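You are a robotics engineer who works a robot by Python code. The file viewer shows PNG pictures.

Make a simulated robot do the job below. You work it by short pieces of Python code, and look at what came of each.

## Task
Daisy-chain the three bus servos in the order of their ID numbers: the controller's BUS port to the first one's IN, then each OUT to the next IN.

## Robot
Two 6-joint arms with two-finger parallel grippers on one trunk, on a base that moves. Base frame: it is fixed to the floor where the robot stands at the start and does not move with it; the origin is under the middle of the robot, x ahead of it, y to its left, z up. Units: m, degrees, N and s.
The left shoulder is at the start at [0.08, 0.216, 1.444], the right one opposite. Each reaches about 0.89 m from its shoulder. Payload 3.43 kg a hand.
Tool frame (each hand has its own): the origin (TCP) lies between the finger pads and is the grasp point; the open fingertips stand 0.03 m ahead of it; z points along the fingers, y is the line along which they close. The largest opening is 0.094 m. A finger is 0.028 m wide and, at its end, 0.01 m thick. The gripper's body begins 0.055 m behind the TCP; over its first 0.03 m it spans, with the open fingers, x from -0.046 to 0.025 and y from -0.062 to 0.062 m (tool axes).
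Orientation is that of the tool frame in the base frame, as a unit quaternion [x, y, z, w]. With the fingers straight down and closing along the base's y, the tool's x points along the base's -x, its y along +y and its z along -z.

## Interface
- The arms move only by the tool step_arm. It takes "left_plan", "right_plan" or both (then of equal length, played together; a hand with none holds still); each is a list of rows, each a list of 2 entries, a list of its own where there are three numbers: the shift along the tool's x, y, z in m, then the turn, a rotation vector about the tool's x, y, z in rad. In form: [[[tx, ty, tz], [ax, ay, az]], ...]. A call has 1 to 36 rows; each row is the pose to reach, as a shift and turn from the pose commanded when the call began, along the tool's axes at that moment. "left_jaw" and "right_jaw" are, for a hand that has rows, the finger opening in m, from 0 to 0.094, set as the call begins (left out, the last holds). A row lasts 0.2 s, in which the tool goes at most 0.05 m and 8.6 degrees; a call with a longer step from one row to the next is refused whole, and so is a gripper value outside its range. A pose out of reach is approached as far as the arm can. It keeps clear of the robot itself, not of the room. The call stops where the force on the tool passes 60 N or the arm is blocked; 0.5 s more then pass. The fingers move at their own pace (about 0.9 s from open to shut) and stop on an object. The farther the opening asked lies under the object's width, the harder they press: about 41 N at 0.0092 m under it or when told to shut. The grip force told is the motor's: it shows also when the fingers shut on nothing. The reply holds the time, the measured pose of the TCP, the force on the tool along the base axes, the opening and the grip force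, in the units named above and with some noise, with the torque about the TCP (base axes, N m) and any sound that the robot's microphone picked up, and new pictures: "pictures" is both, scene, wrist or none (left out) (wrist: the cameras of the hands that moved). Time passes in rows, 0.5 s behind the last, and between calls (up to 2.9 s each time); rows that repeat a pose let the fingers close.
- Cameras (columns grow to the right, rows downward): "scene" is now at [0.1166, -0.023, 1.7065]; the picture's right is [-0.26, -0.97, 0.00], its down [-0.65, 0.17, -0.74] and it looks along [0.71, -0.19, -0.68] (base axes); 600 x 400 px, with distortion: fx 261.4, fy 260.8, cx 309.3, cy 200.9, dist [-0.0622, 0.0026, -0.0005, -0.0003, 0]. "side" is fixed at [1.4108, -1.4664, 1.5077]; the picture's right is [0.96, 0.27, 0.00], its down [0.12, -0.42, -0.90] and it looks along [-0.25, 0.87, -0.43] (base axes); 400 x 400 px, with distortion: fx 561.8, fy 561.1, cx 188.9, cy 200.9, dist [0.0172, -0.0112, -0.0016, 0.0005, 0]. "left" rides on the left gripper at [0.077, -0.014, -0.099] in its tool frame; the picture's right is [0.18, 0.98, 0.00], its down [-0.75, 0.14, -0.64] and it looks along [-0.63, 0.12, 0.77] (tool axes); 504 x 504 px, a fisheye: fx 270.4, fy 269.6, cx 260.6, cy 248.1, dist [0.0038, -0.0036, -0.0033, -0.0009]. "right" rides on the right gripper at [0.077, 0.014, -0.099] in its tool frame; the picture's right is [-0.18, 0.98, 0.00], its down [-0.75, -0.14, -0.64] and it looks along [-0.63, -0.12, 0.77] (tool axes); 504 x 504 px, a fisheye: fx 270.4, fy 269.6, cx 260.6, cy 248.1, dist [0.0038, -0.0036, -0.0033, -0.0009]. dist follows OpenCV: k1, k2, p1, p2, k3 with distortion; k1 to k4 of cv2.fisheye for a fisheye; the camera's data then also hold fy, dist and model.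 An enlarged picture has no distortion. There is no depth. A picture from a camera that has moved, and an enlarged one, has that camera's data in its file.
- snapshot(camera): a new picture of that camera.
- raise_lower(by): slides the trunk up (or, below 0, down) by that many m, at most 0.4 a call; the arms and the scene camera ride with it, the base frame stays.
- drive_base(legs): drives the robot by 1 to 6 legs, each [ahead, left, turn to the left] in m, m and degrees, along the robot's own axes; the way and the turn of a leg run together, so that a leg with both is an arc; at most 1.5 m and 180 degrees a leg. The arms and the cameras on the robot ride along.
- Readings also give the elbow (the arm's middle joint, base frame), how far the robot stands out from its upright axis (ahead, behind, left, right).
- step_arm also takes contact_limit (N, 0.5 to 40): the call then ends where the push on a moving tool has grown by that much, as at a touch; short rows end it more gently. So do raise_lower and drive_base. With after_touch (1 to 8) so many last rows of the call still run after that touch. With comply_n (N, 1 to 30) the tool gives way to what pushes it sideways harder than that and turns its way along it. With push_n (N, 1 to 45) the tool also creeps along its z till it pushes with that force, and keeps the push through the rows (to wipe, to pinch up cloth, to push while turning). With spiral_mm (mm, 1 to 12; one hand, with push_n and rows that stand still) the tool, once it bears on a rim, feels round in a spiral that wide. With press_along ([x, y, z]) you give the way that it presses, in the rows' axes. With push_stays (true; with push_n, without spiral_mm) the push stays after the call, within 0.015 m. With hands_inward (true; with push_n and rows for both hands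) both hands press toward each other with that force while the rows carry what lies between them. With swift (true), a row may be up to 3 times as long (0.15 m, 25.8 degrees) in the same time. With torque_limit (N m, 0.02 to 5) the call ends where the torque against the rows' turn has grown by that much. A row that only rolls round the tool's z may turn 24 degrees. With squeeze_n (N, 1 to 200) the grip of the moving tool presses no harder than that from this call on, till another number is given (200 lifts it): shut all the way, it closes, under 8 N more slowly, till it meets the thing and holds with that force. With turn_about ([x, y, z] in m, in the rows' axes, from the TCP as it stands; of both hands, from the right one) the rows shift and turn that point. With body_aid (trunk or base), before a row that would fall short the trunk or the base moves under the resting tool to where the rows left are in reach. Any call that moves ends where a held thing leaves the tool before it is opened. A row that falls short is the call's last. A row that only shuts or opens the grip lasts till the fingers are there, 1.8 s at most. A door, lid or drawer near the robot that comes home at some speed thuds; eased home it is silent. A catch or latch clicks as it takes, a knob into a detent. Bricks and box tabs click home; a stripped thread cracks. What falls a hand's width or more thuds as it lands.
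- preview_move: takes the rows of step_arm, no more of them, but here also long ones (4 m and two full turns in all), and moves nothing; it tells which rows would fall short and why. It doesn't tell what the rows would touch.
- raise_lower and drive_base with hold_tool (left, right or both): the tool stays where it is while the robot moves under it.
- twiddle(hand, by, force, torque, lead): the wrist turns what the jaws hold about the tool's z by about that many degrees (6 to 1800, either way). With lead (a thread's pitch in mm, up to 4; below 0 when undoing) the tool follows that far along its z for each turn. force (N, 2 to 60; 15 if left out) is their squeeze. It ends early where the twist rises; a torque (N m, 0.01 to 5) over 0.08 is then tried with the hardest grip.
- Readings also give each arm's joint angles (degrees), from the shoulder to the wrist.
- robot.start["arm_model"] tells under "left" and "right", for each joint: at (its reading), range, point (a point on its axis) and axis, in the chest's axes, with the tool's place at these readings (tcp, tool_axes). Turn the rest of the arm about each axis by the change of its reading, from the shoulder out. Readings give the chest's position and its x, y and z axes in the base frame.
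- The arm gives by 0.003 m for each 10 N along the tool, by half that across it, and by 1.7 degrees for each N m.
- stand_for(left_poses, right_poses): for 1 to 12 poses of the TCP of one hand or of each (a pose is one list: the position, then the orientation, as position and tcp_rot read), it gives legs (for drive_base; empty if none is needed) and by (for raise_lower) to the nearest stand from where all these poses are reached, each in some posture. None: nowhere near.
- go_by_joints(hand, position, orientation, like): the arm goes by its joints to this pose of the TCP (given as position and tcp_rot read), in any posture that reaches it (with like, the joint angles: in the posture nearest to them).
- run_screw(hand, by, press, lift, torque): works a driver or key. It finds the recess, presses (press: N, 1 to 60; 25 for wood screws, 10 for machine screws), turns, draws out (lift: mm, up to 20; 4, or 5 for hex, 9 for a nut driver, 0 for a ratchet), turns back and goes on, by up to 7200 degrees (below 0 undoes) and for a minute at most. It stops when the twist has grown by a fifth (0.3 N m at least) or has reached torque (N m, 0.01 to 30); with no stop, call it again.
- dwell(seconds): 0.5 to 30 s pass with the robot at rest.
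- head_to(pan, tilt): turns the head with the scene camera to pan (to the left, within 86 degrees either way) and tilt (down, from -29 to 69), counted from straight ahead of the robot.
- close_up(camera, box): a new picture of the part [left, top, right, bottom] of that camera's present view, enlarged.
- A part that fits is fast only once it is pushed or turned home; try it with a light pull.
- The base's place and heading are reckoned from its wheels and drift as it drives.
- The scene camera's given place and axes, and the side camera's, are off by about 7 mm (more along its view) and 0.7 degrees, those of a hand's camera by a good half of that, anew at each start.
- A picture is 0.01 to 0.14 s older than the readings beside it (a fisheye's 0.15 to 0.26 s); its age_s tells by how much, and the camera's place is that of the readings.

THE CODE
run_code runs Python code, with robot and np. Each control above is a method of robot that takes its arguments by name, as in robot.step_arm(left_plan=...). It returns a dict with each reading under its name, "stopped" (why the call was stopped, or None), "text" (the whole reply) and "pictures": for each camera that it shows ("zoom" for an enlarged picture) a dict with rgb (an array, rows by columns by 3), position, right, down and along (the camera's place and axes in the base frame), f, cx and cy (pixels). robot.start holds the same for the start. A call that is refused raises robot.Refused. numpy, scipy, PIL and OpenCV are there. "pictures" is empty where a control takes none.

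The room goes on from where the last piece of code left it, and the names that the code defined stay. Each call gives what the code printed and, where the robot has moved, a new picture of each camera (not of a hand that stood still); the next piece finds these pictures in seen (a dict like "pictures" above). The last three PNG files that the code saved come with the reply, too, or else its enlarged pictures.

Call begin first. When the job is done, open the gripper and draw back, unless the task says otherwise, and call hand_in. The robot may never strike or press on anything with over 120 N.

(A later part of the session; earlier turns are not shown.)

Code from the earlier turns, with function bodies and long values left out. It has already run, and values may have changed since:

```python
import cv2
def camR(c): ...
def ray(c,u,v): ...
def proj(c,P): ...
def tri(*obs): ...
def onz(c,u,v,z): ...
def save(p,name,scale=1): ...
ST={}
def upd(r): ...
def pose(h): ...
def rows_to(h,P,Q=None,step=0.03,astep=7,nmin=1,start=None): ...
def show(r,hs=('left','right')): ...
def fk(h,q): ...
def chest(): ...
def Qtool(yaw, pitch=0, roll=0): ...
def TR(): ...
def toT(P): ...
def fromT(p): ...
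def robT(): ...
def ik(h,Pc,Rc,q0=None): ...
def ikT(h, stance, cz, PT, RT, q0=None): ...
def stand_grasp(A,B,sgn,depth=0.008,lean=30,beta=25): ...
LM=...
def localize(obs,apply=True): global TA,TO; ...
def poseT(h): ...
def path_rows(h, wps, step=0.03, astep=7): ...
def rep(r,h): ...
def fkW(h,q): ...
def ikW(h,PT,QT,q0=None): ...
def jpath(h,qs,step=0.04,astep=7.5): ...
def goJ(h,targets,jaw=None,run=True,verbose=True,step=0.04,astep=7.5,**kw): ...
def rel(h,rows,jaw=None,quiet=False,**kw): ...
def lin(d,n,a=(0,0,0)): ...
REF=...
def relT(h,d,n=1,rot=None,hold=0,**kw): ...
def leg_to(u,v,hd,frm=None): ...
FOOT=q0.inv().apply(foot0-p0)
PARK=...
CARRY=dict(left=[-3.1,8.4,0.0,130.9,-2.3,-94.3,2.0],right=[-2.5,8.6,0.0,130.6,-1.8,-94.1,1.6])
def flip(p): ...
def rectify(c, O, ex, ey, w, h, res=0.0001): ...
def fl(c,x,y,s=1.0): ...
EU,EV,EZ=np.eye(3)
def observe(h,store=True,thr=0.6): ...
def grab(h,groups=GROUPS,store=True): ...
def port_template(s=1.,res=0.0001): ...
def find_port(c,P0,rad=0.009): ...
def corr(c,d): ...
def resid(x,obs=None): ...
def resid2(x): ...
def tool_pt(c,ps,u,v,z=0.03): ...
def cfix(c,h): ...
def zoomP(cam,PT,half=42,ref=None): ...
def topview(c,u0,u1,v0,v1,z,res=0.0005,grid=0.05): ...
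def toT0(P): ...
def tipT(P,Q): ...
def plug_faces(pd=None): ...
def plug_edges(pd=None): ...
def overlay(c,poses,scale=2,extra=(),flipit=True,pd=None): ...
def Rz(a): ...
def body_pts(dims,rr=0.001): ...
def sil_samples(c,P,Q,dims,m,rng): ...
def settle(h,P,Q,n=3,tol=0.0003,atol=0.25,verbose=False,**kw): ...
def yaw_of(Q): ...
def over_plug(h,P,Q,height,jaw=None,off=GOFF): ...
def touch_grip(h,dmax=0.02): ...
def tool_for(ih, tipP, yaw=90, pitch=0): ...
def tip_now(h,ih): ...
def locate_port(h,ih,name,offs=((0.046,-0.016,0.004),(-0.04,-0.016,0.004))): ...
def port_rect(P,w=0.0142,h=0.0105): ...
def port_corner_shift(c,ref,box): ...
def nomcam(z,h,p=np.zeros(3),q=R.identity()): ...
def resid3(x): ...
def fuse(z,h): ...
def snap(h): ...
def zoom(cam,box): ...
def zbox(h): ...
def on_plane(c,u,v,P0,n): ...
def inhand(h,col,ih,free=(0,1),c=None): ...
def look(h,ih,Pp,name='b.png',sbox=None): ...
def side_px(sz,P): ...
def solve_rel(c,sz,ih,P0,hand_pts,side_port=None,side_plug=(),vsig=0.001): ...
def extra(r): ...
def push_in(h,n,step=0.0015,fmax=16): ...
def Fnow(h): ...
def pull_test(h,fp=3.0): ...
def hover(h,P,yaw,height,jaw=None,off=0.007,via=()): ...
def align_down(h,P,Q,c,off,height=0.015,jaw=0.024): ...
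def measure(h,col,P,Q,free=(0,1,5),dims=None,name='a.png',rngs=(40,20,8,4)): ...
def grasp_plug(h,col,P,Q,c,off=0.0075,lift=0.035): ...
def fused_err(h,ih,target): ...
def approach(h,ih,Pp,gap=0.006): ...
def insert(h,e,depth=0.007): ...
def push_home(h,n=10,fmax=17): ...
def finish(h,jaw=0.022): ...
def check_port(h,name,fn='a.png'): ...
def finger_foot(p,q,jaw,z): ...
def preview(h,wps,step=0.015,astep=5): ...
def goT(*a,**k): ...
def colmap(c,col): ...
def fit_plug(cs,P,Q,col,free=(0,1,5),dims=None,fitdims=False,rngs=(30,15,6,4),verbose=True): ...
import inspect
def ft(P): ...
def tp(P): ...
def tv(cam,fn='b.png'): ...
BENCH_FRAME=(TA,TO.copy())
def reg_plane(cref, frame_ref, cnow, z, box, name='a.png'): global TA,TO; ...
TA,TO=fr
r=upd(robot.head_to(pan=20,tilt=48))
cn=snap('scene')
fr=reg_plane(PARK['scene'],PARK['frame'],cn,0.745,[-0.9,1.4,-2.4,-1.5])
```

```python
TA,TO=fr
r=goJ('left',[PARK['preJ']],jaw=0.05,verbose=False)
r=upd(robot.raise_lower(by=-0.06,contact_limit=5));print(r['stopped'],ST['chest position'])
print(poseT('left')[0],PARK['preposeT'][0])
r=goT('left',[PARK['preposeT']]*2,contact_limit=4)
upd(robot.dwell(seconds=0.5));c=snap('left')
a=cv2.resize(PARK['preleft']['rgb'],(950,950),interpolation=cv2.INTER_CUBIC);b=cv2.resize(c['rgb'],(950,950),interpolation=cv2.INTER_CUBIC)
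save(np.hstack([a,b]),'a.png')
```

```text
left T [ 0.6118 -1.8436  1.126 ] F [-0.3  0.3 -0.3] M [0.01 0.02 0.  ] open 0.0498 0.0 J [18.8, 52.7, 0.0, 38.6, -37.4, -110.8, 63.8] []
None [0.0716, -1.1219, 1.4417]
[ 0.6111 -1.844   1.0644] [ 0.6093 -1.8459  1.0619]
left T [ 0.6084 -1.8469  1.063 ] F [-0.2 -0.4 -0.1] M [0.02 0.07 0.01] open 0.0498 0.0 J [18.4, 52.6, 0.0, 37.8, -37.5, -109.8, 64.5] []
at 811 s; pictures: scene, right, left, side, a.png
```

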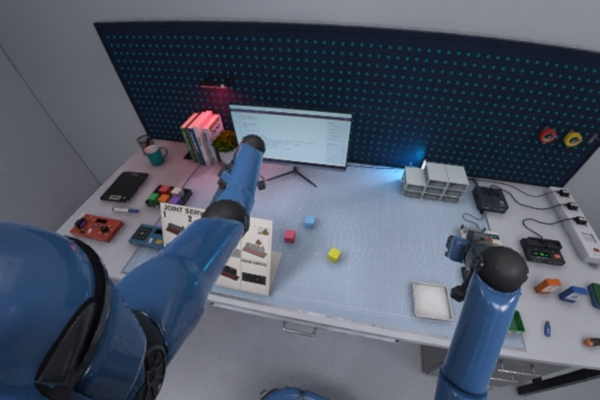

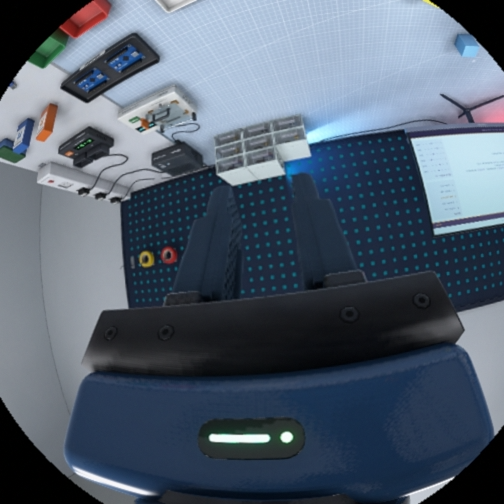

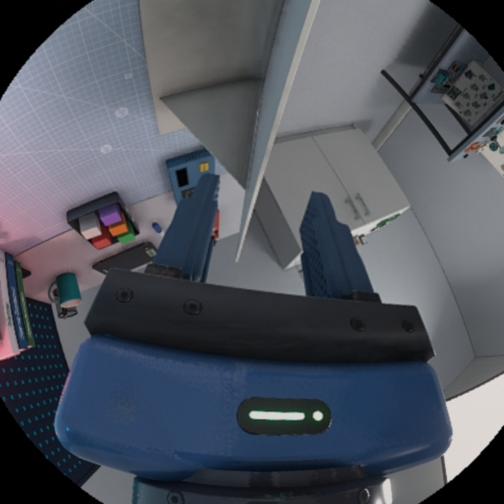

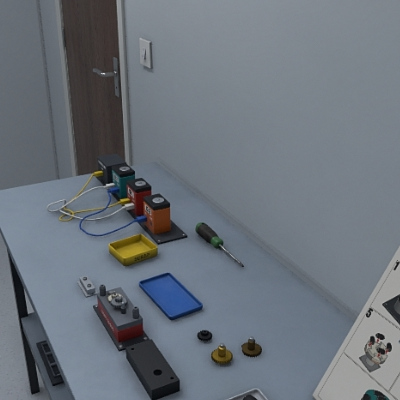

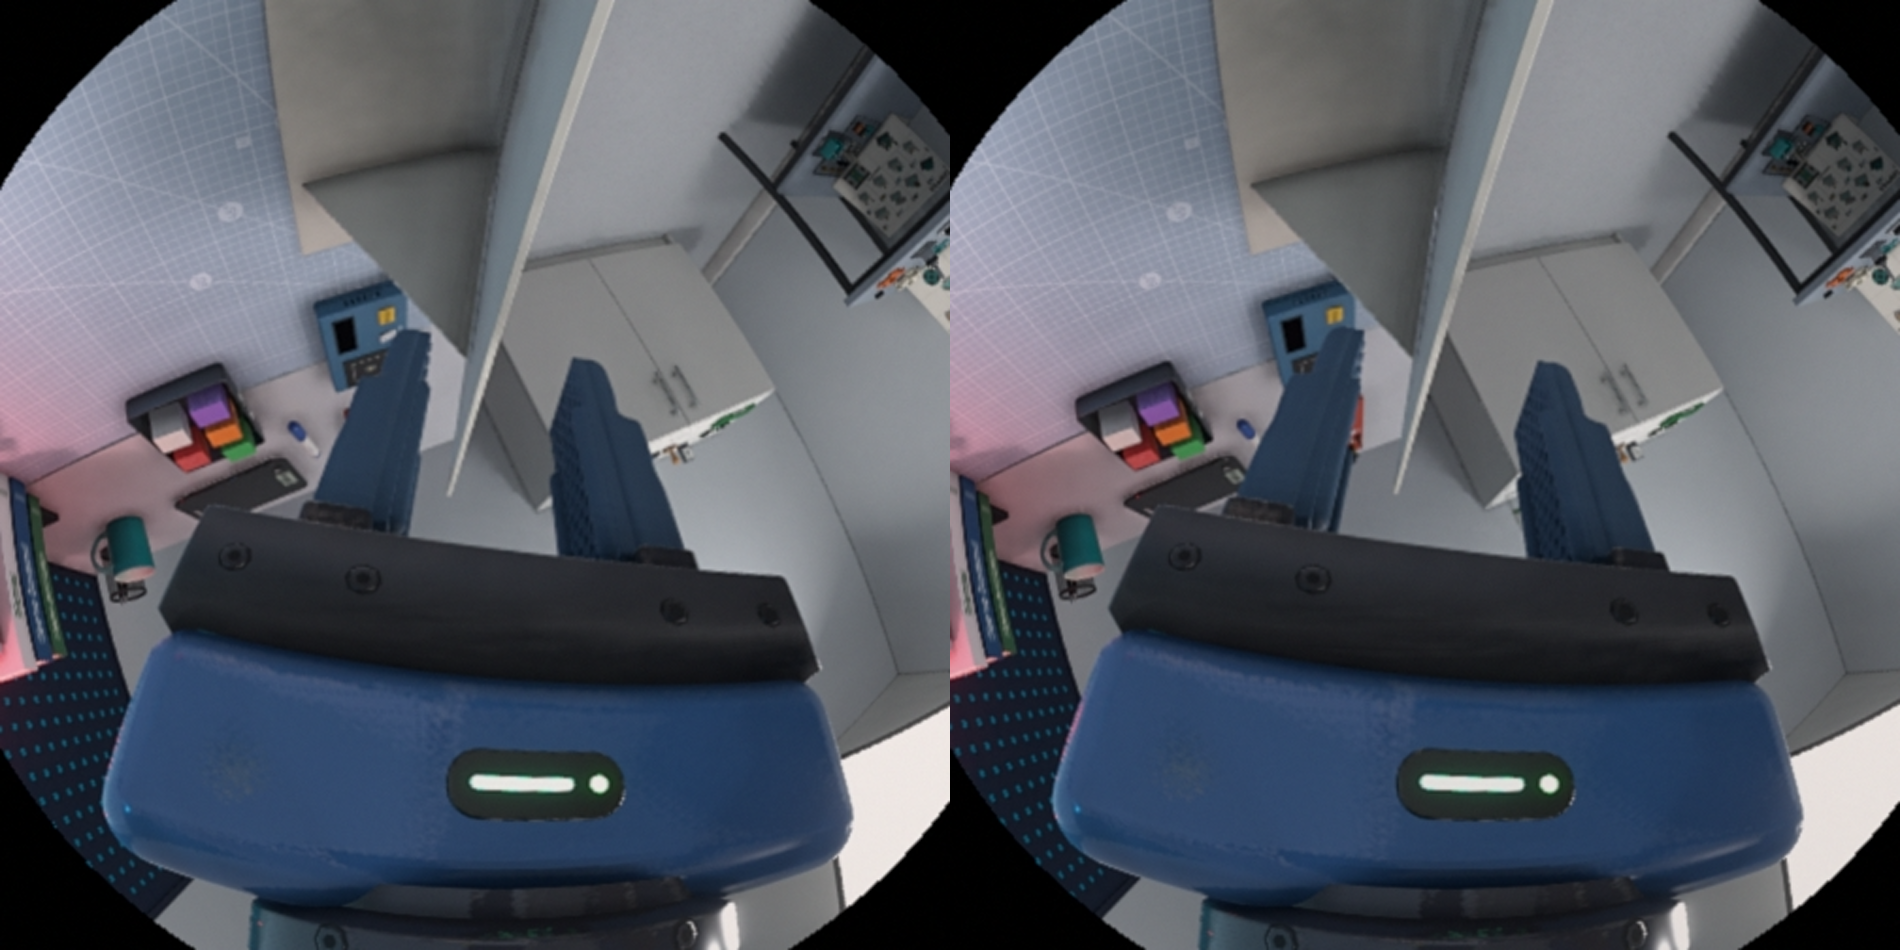

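```python
r=rel('left',[[0,-0.002,0]]*2,jaw=0.04,quiet=True)
r=rel('left',lin(np.array([0,0,0.075]),15,np.zeros(3)),contact_limit=3)
upd(robot.dwell(seconds=0.5));c=snap('left')
a=cv2.resize(PARK['left']['rgb'],(950,950),interpolation=cv2.INTER_CUBIC);b=cv2.resize(c['rgb'],(950,950),interpolation=cv2.INTER_CUBIC)
save(np.hstack([a,b]),'a.png');print(PARK['poseT'][0])
```

```text
left T [ 0.6435 -1.8113  1.0048] F [ 0.   1.4 -0.1] M [0.01 0.02 0.  ] open 0.0398 0.0 J [22.4, 48.2, 0.0, 36.0, -37.5, -102.4, 65.1] []
[ 0.6445 -1.8091  1.005 ]
at 815 s; pictures: scene, left, side, a.png
```

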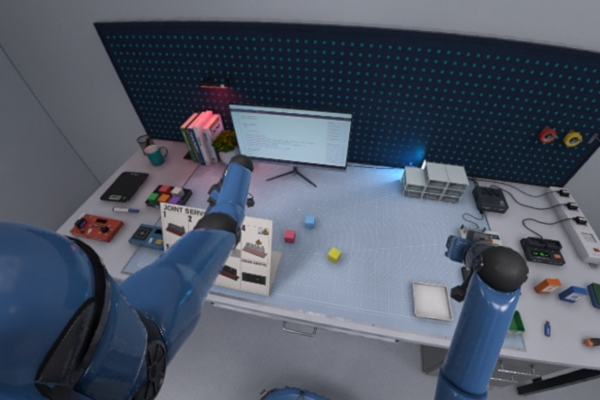

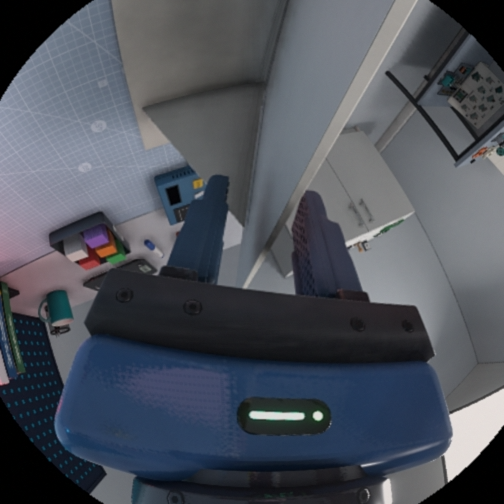

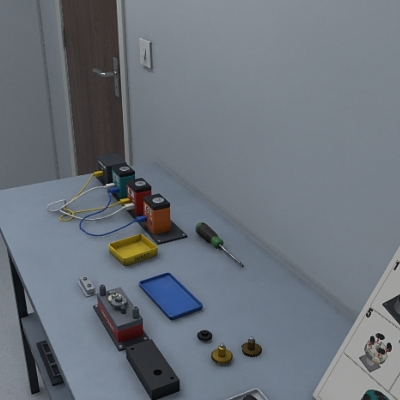

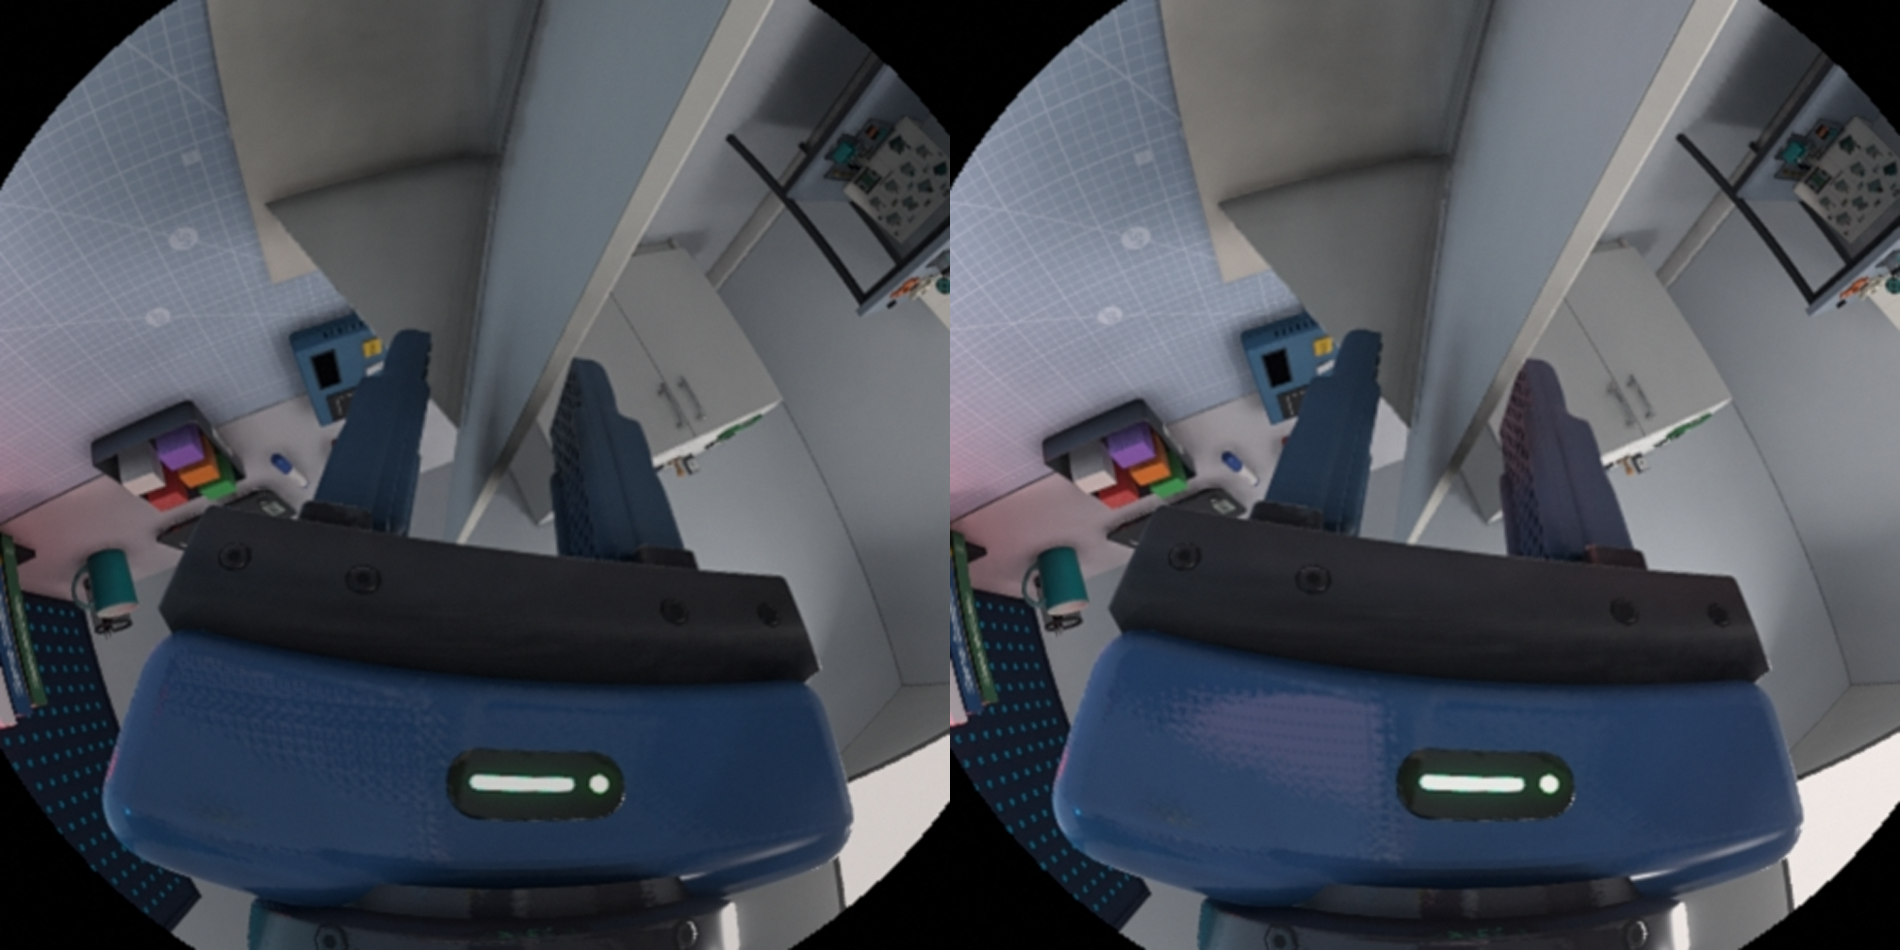

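```python
r=rel('left',[[0,0.001,0]]*2,quiet=True)
r=rel('left',[[0,0,0]]*7,jaw=0.0,squeeze_n=200)
r=relT('left',[0,0,0.012],6,hold=2)
r=upd(robot.raise_lower(by=0.06));print(r['stopped'],ST['chest position'])
r=relT('left',[0,0,0.038],6,hold=3)
keep=(TA,TO.copy());TA,TO=PARK['frame']
for u,v in [(500,190),(590,300)]: print('wall',toT(onz(PARK['scene_far'],u,v,0)))
TA,TO=keep
p,q=poseT('left');print(p+q.apply(FOOT),ST['stands out'])
```

```text
left T [ 0.6436 -1.8097  1.006 ] F [-0.3 -1.3 -0.3] M [0.01 0.04 0.  ] open 0.0071 40.8 J [22.5, 47.7, 0.0, 37.0, -37.6, -102.8, 64.6] []
left T [ 0.6436 -1.8094  1.0183] F [ 0.3  1.1 -2.7] M [-0.13 -0.01 -0.02] open 0.0071 41.3 J [22.5, 46.4, 0.0, 41.9, -38.1, -105.6, 62.4] []
None [0.0732, -1.1214, 1.4998]
left T [ 0.6429 -1.8097  1.117 ] F [-0.3 -0.3 -2.4] M [-0.14 -0.08 -0.01] open 0.0071 41.0 J [22.5, 45.7, 0.0, 50.7, -39.8, -111.9, 57.1] []
wall [-1.7795 -2.8037  0.    ]
wall [-1.9195 -1.6874  0.    ]
[[ 0.8482 -1.827   0.8507]
 [ 0.4308 -1.8776  0.8513]
 [ 0.4155 -1.6871  0.8513]
 [ 0.8259 -1.6354  0.8507]] [0.702, 0.39, 0.563, 0.346]
at 824 s; pictures: scene, right, left, side
```

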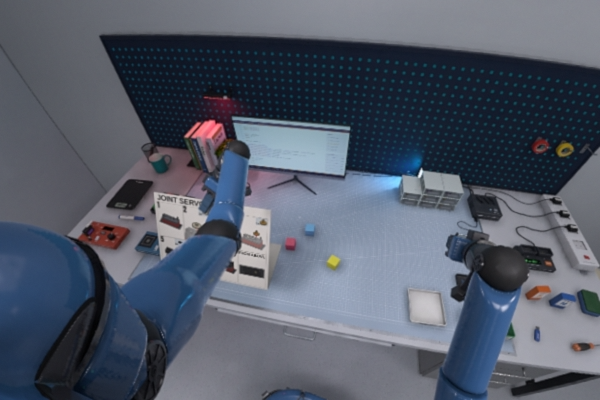

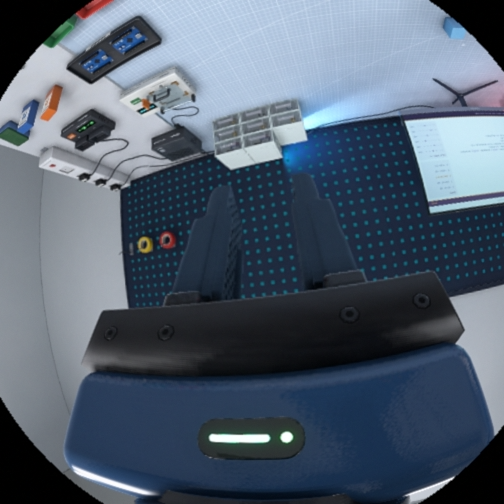

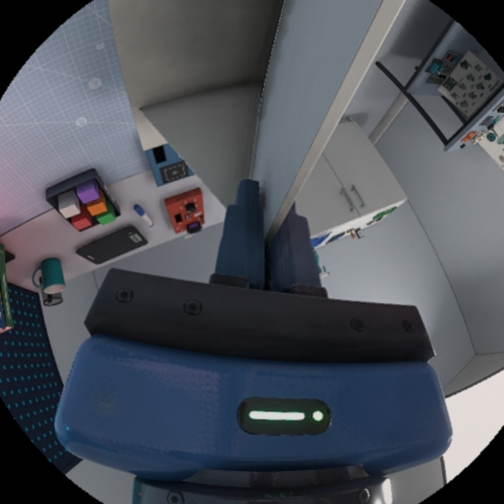

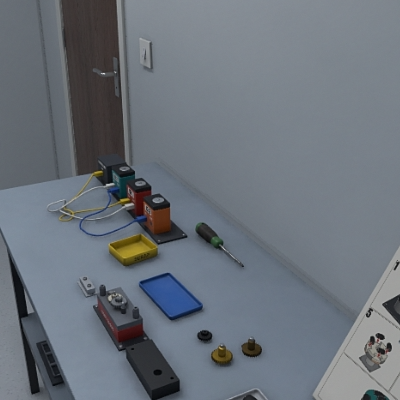

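```python
GRIPREF=snap('left')
r=upd(robot.drive_base(legs=[[-0.23,0,0]]));print(r['stopped'],robT(),extra(r),ST['left_opening'])
if not r['stopped']:
    r=upd(robot.drive_base(legs=[[0,0,-86]]));print(r['stopped'],robT(),extra(r),ST['left_opening'])
```

```text
None [  0.1242  -1.026  -90.9129] [] 0.0071
None [  0.1248  -1.0252 179.4871] [] 0.0071
at 830 s; pictures: scene, right, left, side
```

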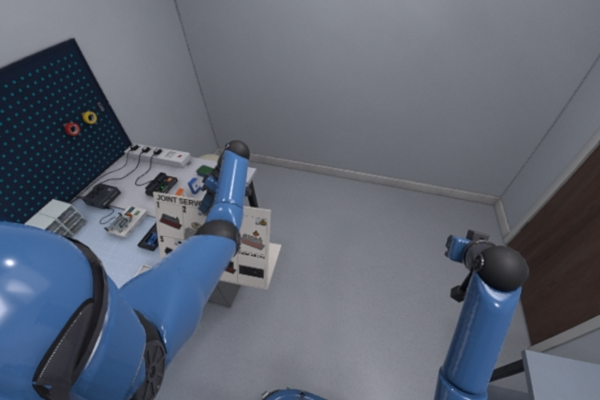

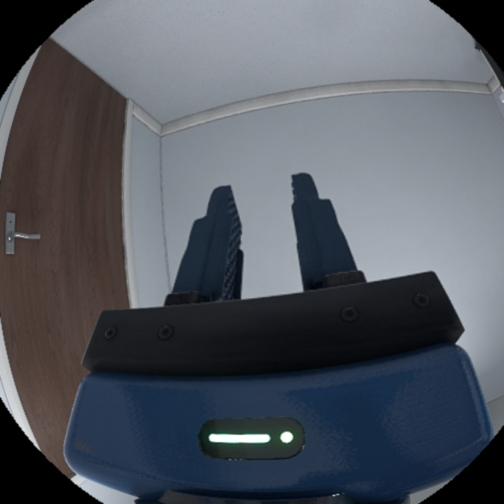

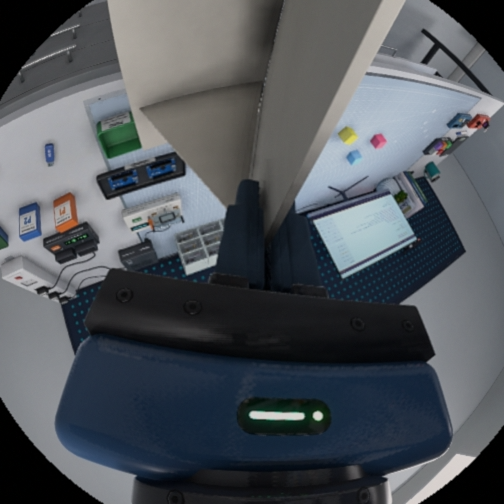

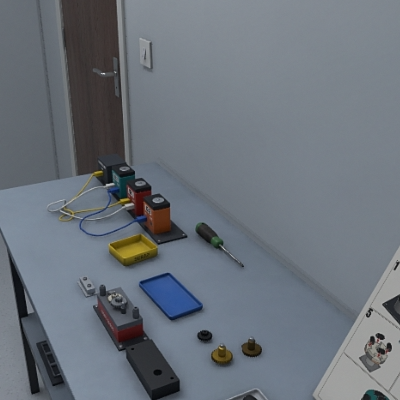

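```python
r=upd(robot.drive_base(legs=[[0,0,-86]]));print(r['stopped'],robT(),extra(r),ST['left_opening'])
TA,TO=BENCH_FRAME[0],BENCH_FRAME[1].copy()
print(robT())
if not r['stopped']:
    r=upd(robot.drive_base(legs=[[0,-0.25,0]]));print(r['stopped'],robT(),extra(r),ST['left_opening'])
cn=snap('scene')
save(cv2.resize(cn['rgb'],(1800,1200),interpolation=cv2.INTER_CUBIC),'a.png')
for n,P in LM.items(): print(n,(proj(cn,fromT(P))[0]*3+1).round(0))
```

```text
None [ 0.1248 -1.0256 89.6871] [] 0.0071
[ 0.1337 -0.9915 89.8955]
None [ 0.382  -0.9876 89.8955] [] 0.0071
h2 [844. 513.]
h1 [911. 529.]
h3 [981. 547.]
tip [1140.  583.]
gear [1237.  703.]
FR [1797. 1039.]
FL [614. 678.]
sB [949. 505.]
at 837 s; pictures: scene, right, left, side, a.png
```

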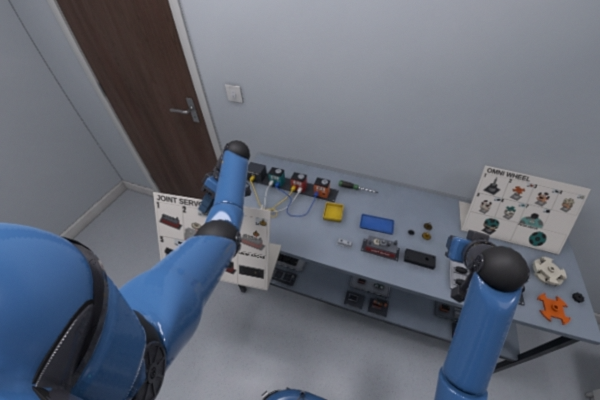

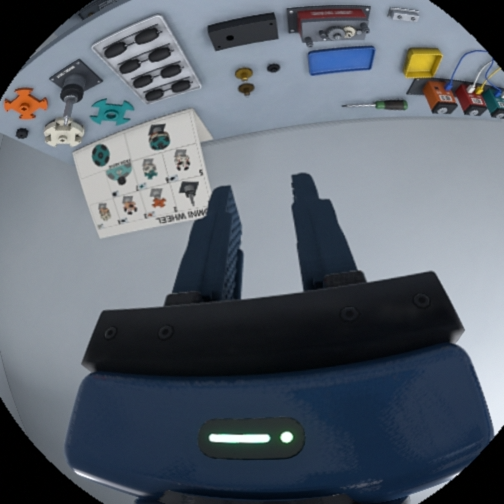

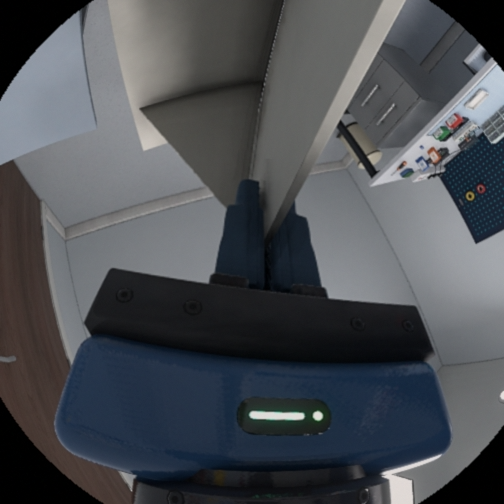

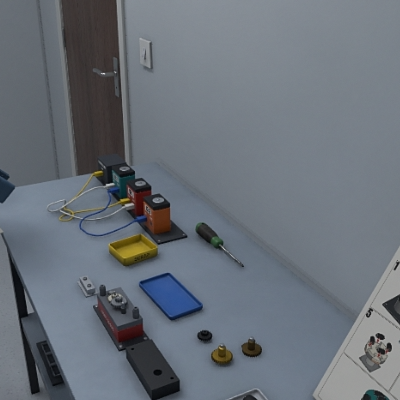

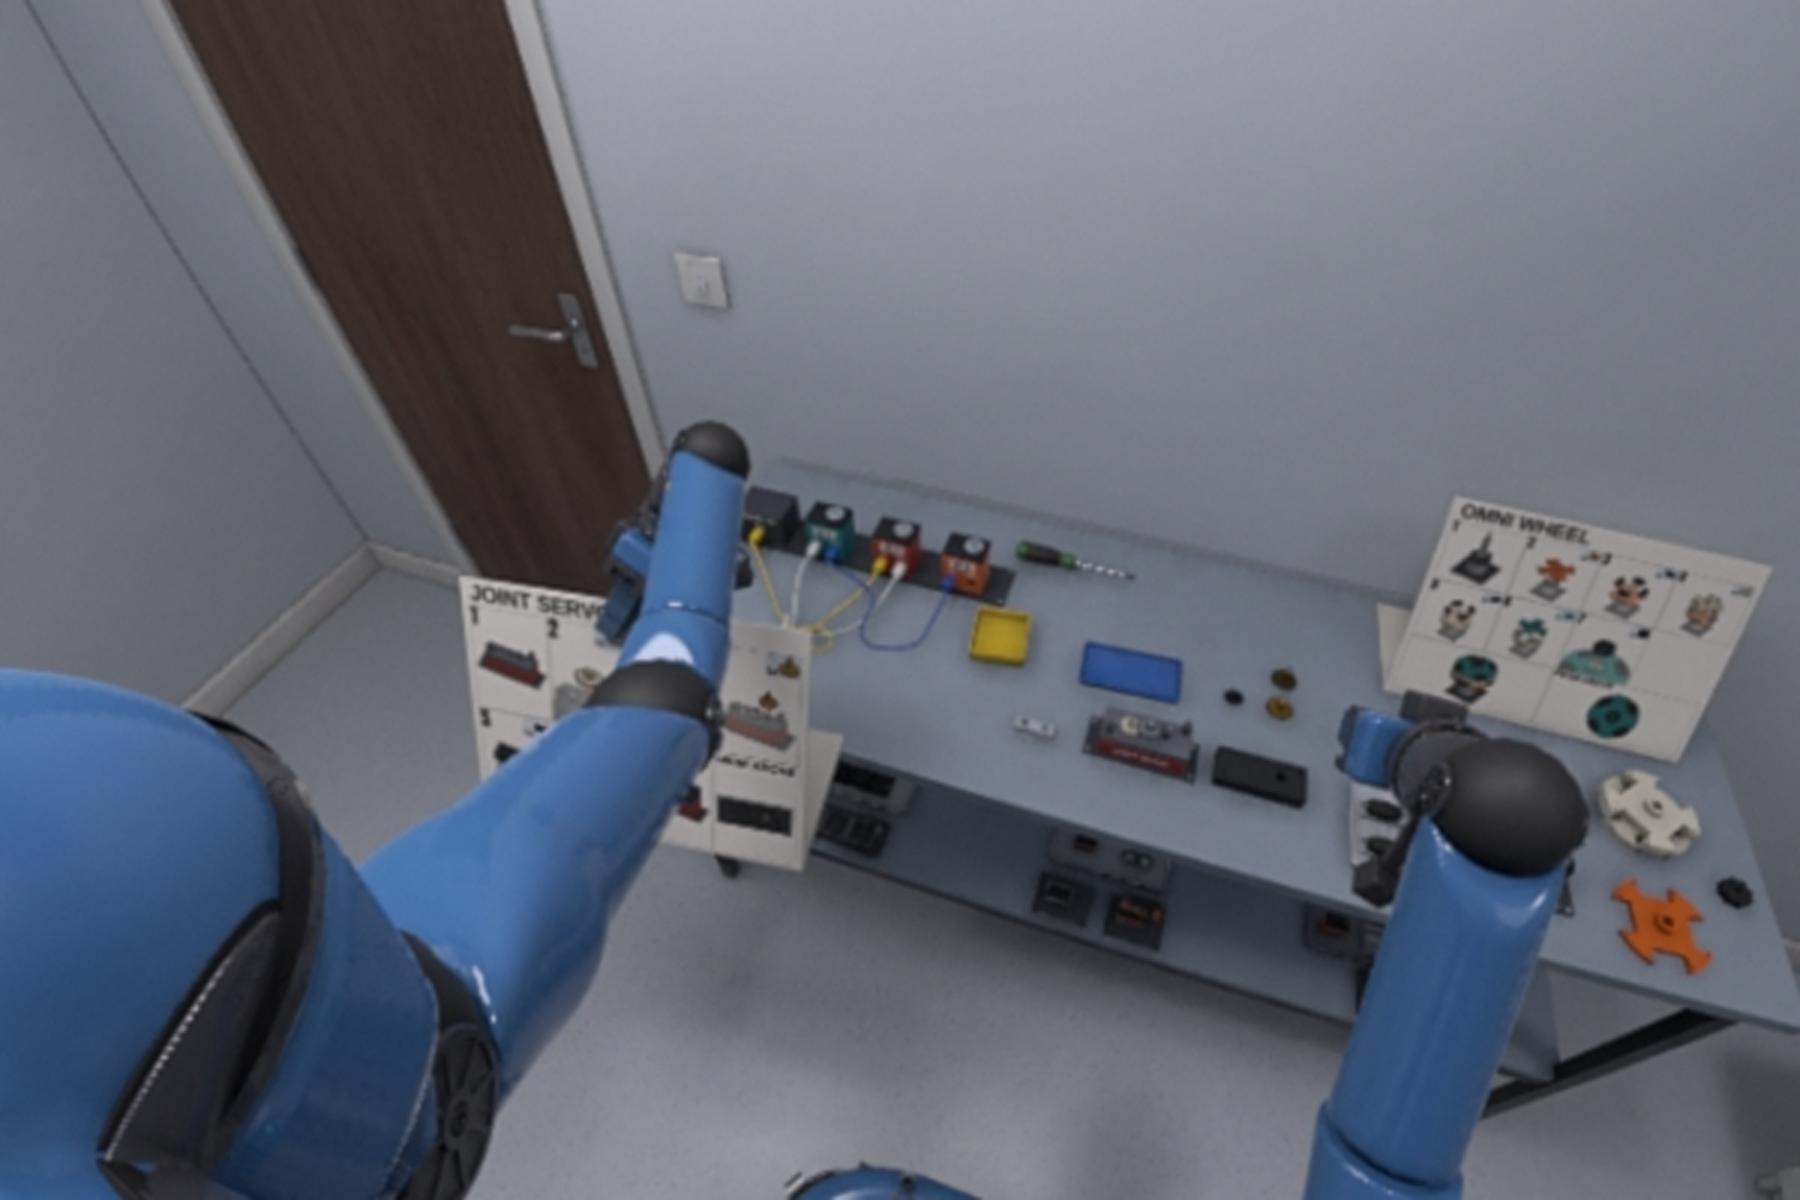

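```python
localize([(n,cn,(u-1)/3,(v-1)/3) for n,(u,v) in dict(h2=(834,513),h1=(903,528),h3=(974,545),tip=(1133,577),gear=(1233,696)).items()])
print(robT());p,q=poseT('left');print(p,(p+q.apply(FOOT)).round(3))
P0,Q0=REF['poseT'];print(P0,(P0+Q0.apply(FOOT)).round(3),np.degrees((Q0*q.inv()).as_rotvec()).round(1))
for st in [(0.435,-0.70,90),(0.435,-0.74,90),(0.40,-0.74,90),(0.40,-0.78,90),(0.45,-0.78,90)]:
  for cz in (1.50,1.47):
    print(st,cz)
    for dv in (-0.19,-0.10,-0.017):
        qq,e=ikT('left',st,cz,P0+[0,dv,0.004],Q0,np.array(REF['J']));print('   ',dv,qq.round(0),round(e,4))
```

```text
TA -42.84910209793975 TO [ 0.8277 -0.1504] res [[-0.003, 0.002], [-0.001, 0.001], [-0.0, -0.001], [0.002, 0.0], [0.001, -0.003]]
[ 0.3675 -0.9949 88.3491]
[-0.1577 -0.4465  1.1154] [[-0.363 -0.429  0.849]
 [ 0.054 -0.379  0.849]
 [ 0.069 -0.569  0.85 ]
 [-0.341 -0.621  0.85 ]]
[-0.1179 -0.1391  1.056 ] [[-0.324 -0.127  0.79 ]
 [ 0.092 -0.066  0.79 ]
 [ 0.112 -0.256  0.79 ]
 [-0.297 -0.318  0.79 ]] [0.  0.  1.5]
(0.435, -0.7, 90) 1.5
    -0.19 [  32.   18.    0.   87.  -43. -112.   43.] 0.0
    -0.1 [  27.   32.    0.   65.  -41. -109.   53.] 0.0
    -0.017 [ 24.  54.   0.  23. -37. -96.  68.] 0.0
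(0.435, -0.7, 90) 1.47
    -0.19 [  32.   19.    0.   91.  -45. -115.   40.] 0.0025
    -0.1 [  27.   32.    0.   70.  -42. -113.   49.] 0.0
    -0.017 [  24.   50.    0.   37.  -38. -104.   62.] 0.0
(0.435, -0.74, 90) 1.5
    -0.19 [  30.   24.    0.   78.  -42. -111.   47.] 0.0
    -0.1 [  25.   40.    0.   51.  -39. -106.   58.] 0.0
    -0.017 [ 22.  60.   0.  12. -36. -89.  72.] 0.0215
(0.435, -0.74, 90) 1.47
    -0.19 [  30.   25.    0.   82.  -44. -115.   44.] 0.0006
    -0.1 [  25.   40.    0.   57.  -40. -110.   55.] 0.0
    -0.017 [ 22.  63.   0.  12. -36. -93.  71.] 0.0134
(0.4, -0.74, 90) 1.5
    -0.19 [  26.   21.    0.   82.  -42. -115.   49.] 0.0
    -0.1 [  22.   37.    0.   57.  -39. -110.   59.] 0.0
    -0.017 [ 19.  60.   0.  12. -35. -92.  75.] 0.0135
(0.4, -0.74, 90) 1.47
    -0.19 [  26.   21.    0.   87.  -44. -115.   45.] 0.0142
    -0.1 [  22.   36.    0.   62.  -40. -114.   56.] 0.0
    -0.017 [ 19.  62.   0.  12. -35. -96.  73.] 0.0053
(0.4, -0.78, 90) 1.5
    -0.19 [  24.   27.    0.   73.  -41. -114.   53.] 0.0
    -0.1 [  21.   47.    0.   38.  -37. -104.   66.] 0.0
    -0.017 [ 18.  61.   0.  12. -35. -89.  75.] 0.0378
(0.4, -0.78, 90) 1.47
    -0.19 [  24.   27.    0.   77.  -43. -115.   50.] 0.0096
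    -0.1 [  21.   45.    0.   46.  -38. -109.   62.] 0.0
    -0.017 [ 18.  64.   0.  12. -35. -92.  73.] 0.03
(0.45, -0.78, 90) 1.5
    -0.19 [  29.   32.    0.   66.  -41. -108.   51.] 0.0
    -0.1 [ 25.  59.   0.  12. -37. -91.  71.] 0.0002
    -0.017 [ 22.  62.   0.  12. -36. -84.  71.] 0.0491
(0.45, -0.78, 90) 1.47
    -0.19 [  29.   32.    0.   70.  -42. -112.   48.] 0.0
    -0.1 [  25.   52.    0.   34.  -38. -102.   62.] 0.0
    -0.017 [ 22.  64.   0.  12. -36. -88.  70.] 0.0414
at 837 s; pictures: none, as the robot has not moved
```

```python
r=upd(robot.drive_base(legs=[leg_to(0.435,-0.99,90)]));print(r['stopped'],robT(),ST['left_opening'])
rb=robT()
Pst=P0+np.array([rb[0]-0.435,-0.19+(rb[1]+0.69),0.027])
print(Pst,preview('left',[(Pst,Q0)],step=0.012))
goJ('right',[[88,5,0,135,0,-95,0]],run=False)
# cord extent
cs=robot.snapshot(camera='side')['pictures']['side'];cn=snap('scene')
save(cv2.resize(cn['rgb'],(1800,1200),interpolation=cv2.INTER_CUBIC),'a.png')
```

```text
None [ 0.4419 -0.9913 90.1491] 0.0071
[-0.1111 -0.6304  1.083 ] every row is in reach
q [array([ 88.,   5.,   0., 135.,   0., -95.,   0.])] 19
 tip [ 0.686 -0.422  1.195] cam [ 0.66  -0.567  1.232] wrist [ 0.673 -0.588  1.361] elbow [ 0.664 -0.823  1.144]
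 tip [ 0.803 -0.447  1.194] cam [ 0.744 -0.581  1.231] wrist [ 0.752 -0.605  1.361] elbow [ 0.685 -0.83   1.143]
 tip [ 0.911 -0.499  1.193] cam [ 0.821 -0.614  1.23 ] wrist [ 0.823 -0.639  1.36 ] elbow [ 0.702 -0.841  1.143]
 tip [ 1.001 -0.575  1.192] cam [ 0.887 -0.666  1.23 ] wrist [ 0.882 -0.69   1.359] elbow [ 0.716 -0.856  1.142]
 tip [ 1.07  -0.67   1.192] cam [ 0.937 -0.731  1.229] wrist [ 0.927 -0.753  1.359] elbow [ 0.725 -0.873  1.141]
 tip [ 1.113 -0.779  1.191] cam [ 0.969 -0.806  1.229] wrist [ 0.954 -0.825  1.358] elbow [ 0.73  -0.891  1.14 ]
 tip [ 1.128 -0.893  1.191] cam [ 0.982 -0.885  1.228] wrist [ 0.963 -0.9    1.358] elbow [ 0.729 -0.909  1.14 ]
 tip [ 1.128 -0.893  1.191] cam [ 0.982 -0.885  1.228] wrist [ 0.963 -0.9    1.358] elbow [ 0.729 -0.909  1.14 ]
at 838 s; pictures: scene, right, left, side, a.png
```

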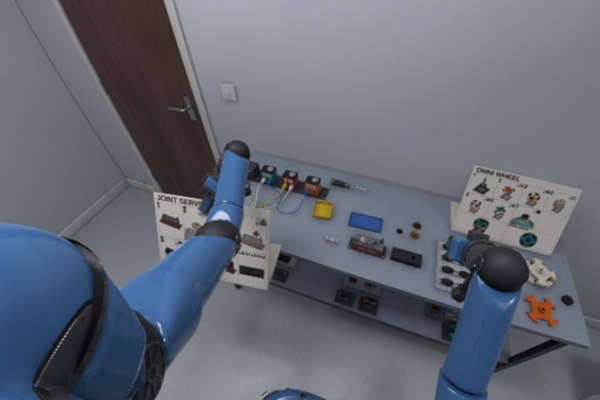

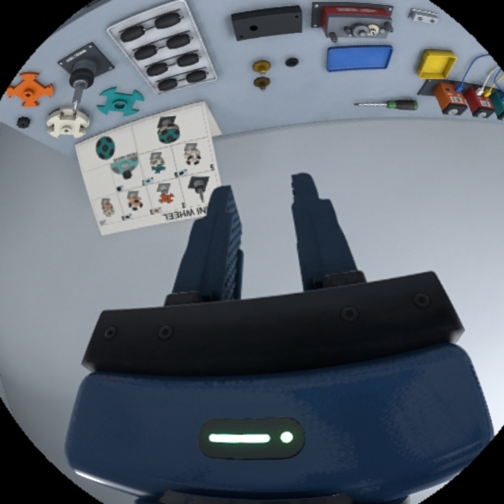

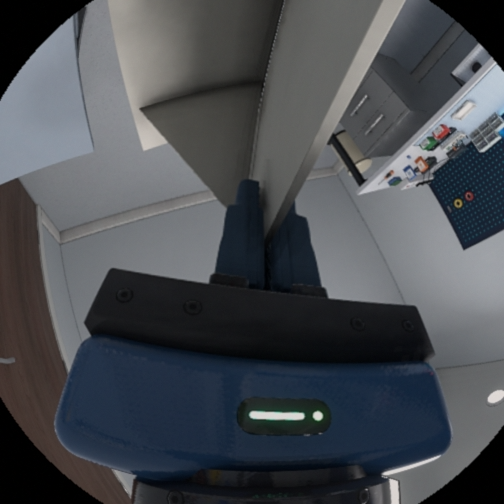

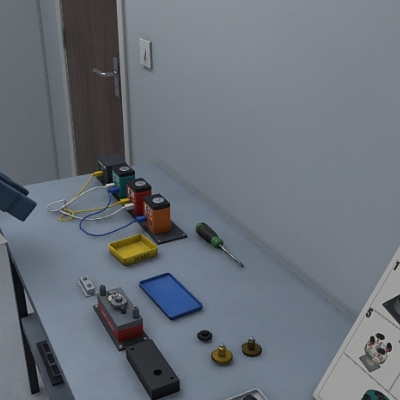

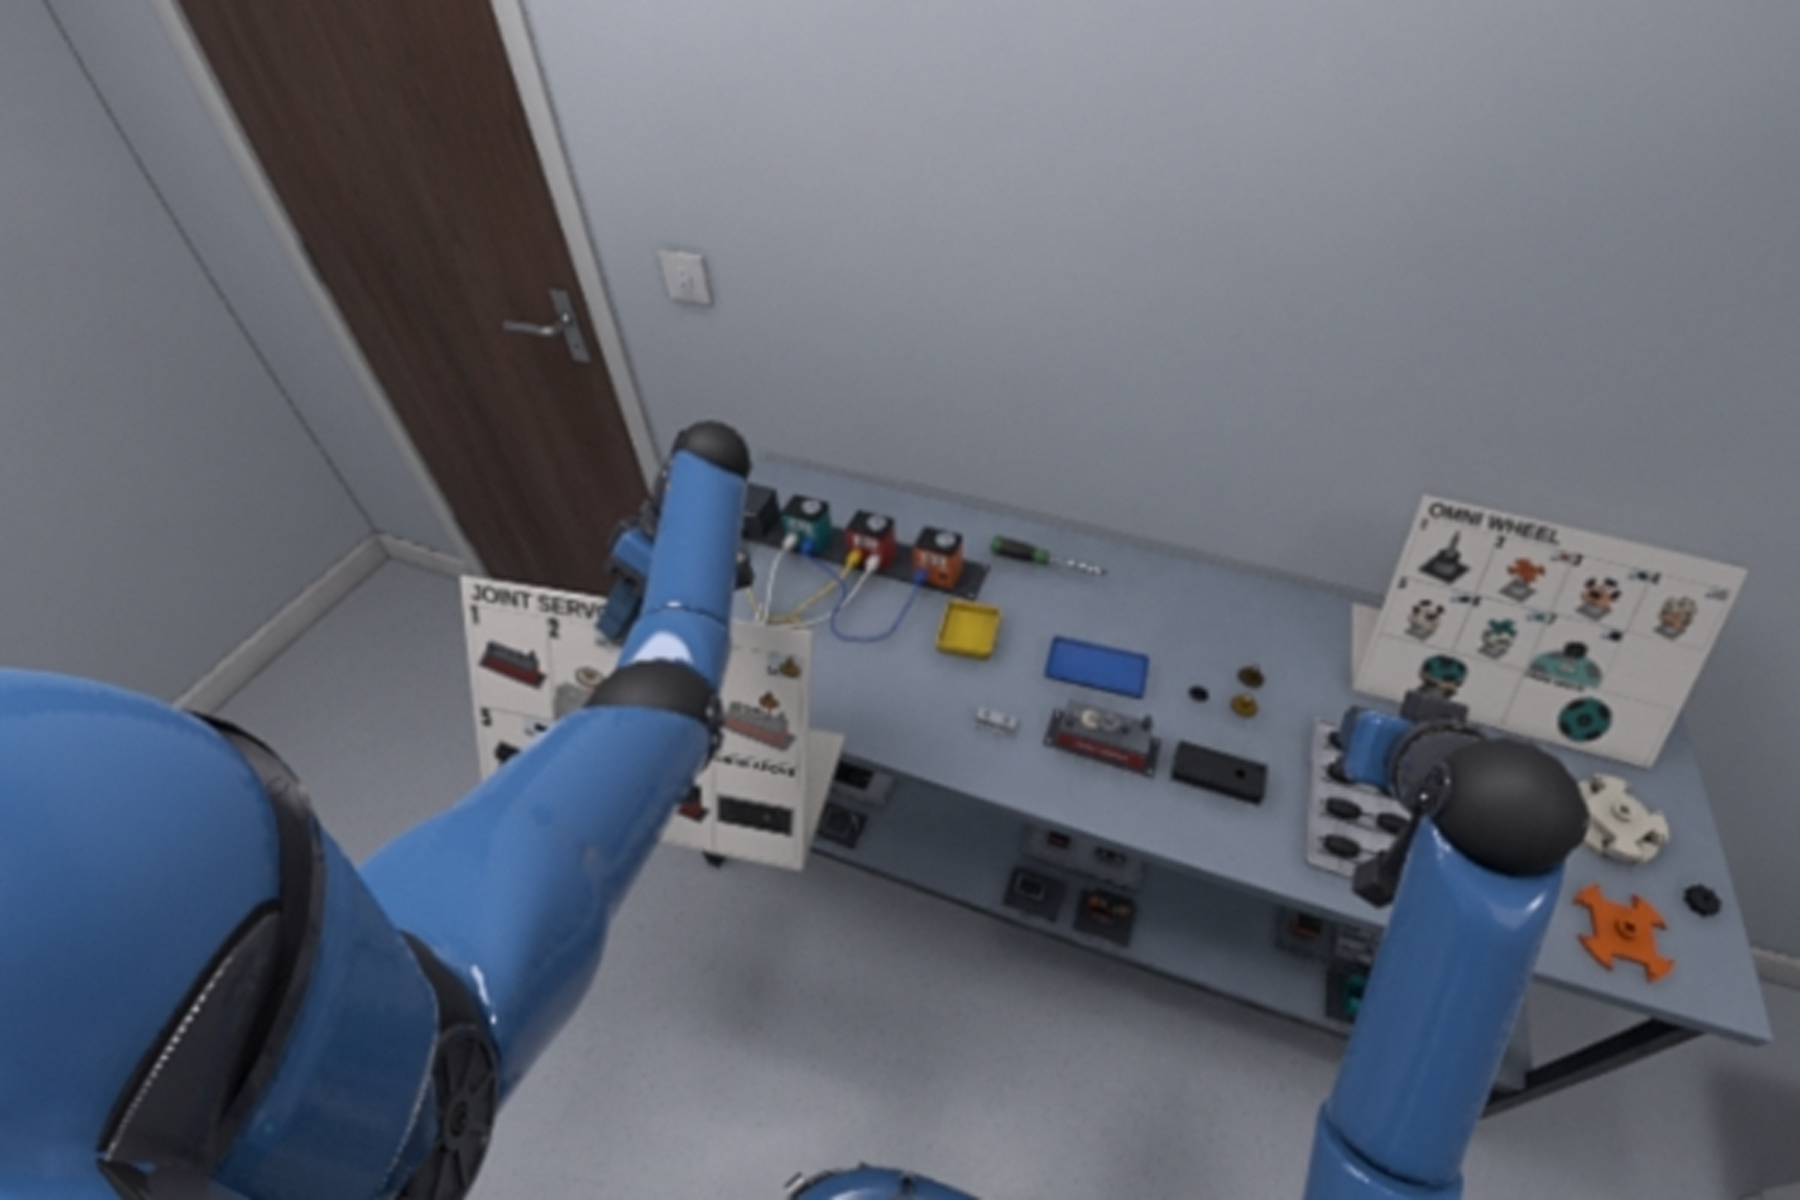

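```python
r=goT('left',[(Pst,Q0)],step=0.012)
r=goJ('right',[[88,5,0,135,0,-95,0]],verbose=False)
p,q=poseT('left');print((p+q.apply(FOOT)).round(3))
r=upd(robot.drive_base(legs=[[0.17,0,0]]));print(r['stopped'],robT(),ST['left_opening'])
p,q=poseT('left');print((p+q.apply(FOOT)).round(3))
z=zoom('side',[0,130,150,280]);save(cv2.resize(z['rgb'],None,fx=2.5,fy=2.5,interpolation=cv2.INTER_CUBIC),'c.png')
```

```text
left T [-0.117  -0.6301  1.077 ] F [ 0.2  0.6 -2.5] M [0.19 0.05 0.01] open 0.0071 41.3 J [32.9, 18.1, 0.0, 90.6, -44.3, -114.3, 39.8] []
right T [ 1.103  -0.8945  1.2183] F [ 1.  -0.3  0. ] M [-0.01 -0.01  0.  ] open 0.0305 0.0 J [88.3, 5.6, 0.0, 134.6, 0.4, -95.4, -0.1] []
[[-0.323 -0.618  0.813]
 [ 0.093 -0.557  0.814]
 [ 0.113 -0.747  0.814]
 [-0.296 -0.809  0.814]]
None [ 0.4373 -0.8193 90.1491] 0.0071
[[-0.321 -0.443  0.811]
 [ 0.095 -0.382  0.811]
 [ 0.115 -0.572  0.812]
 [-0.294 -0.634  0.812]]
at 849 s; pictures: scene, right, left, side, c.png
```

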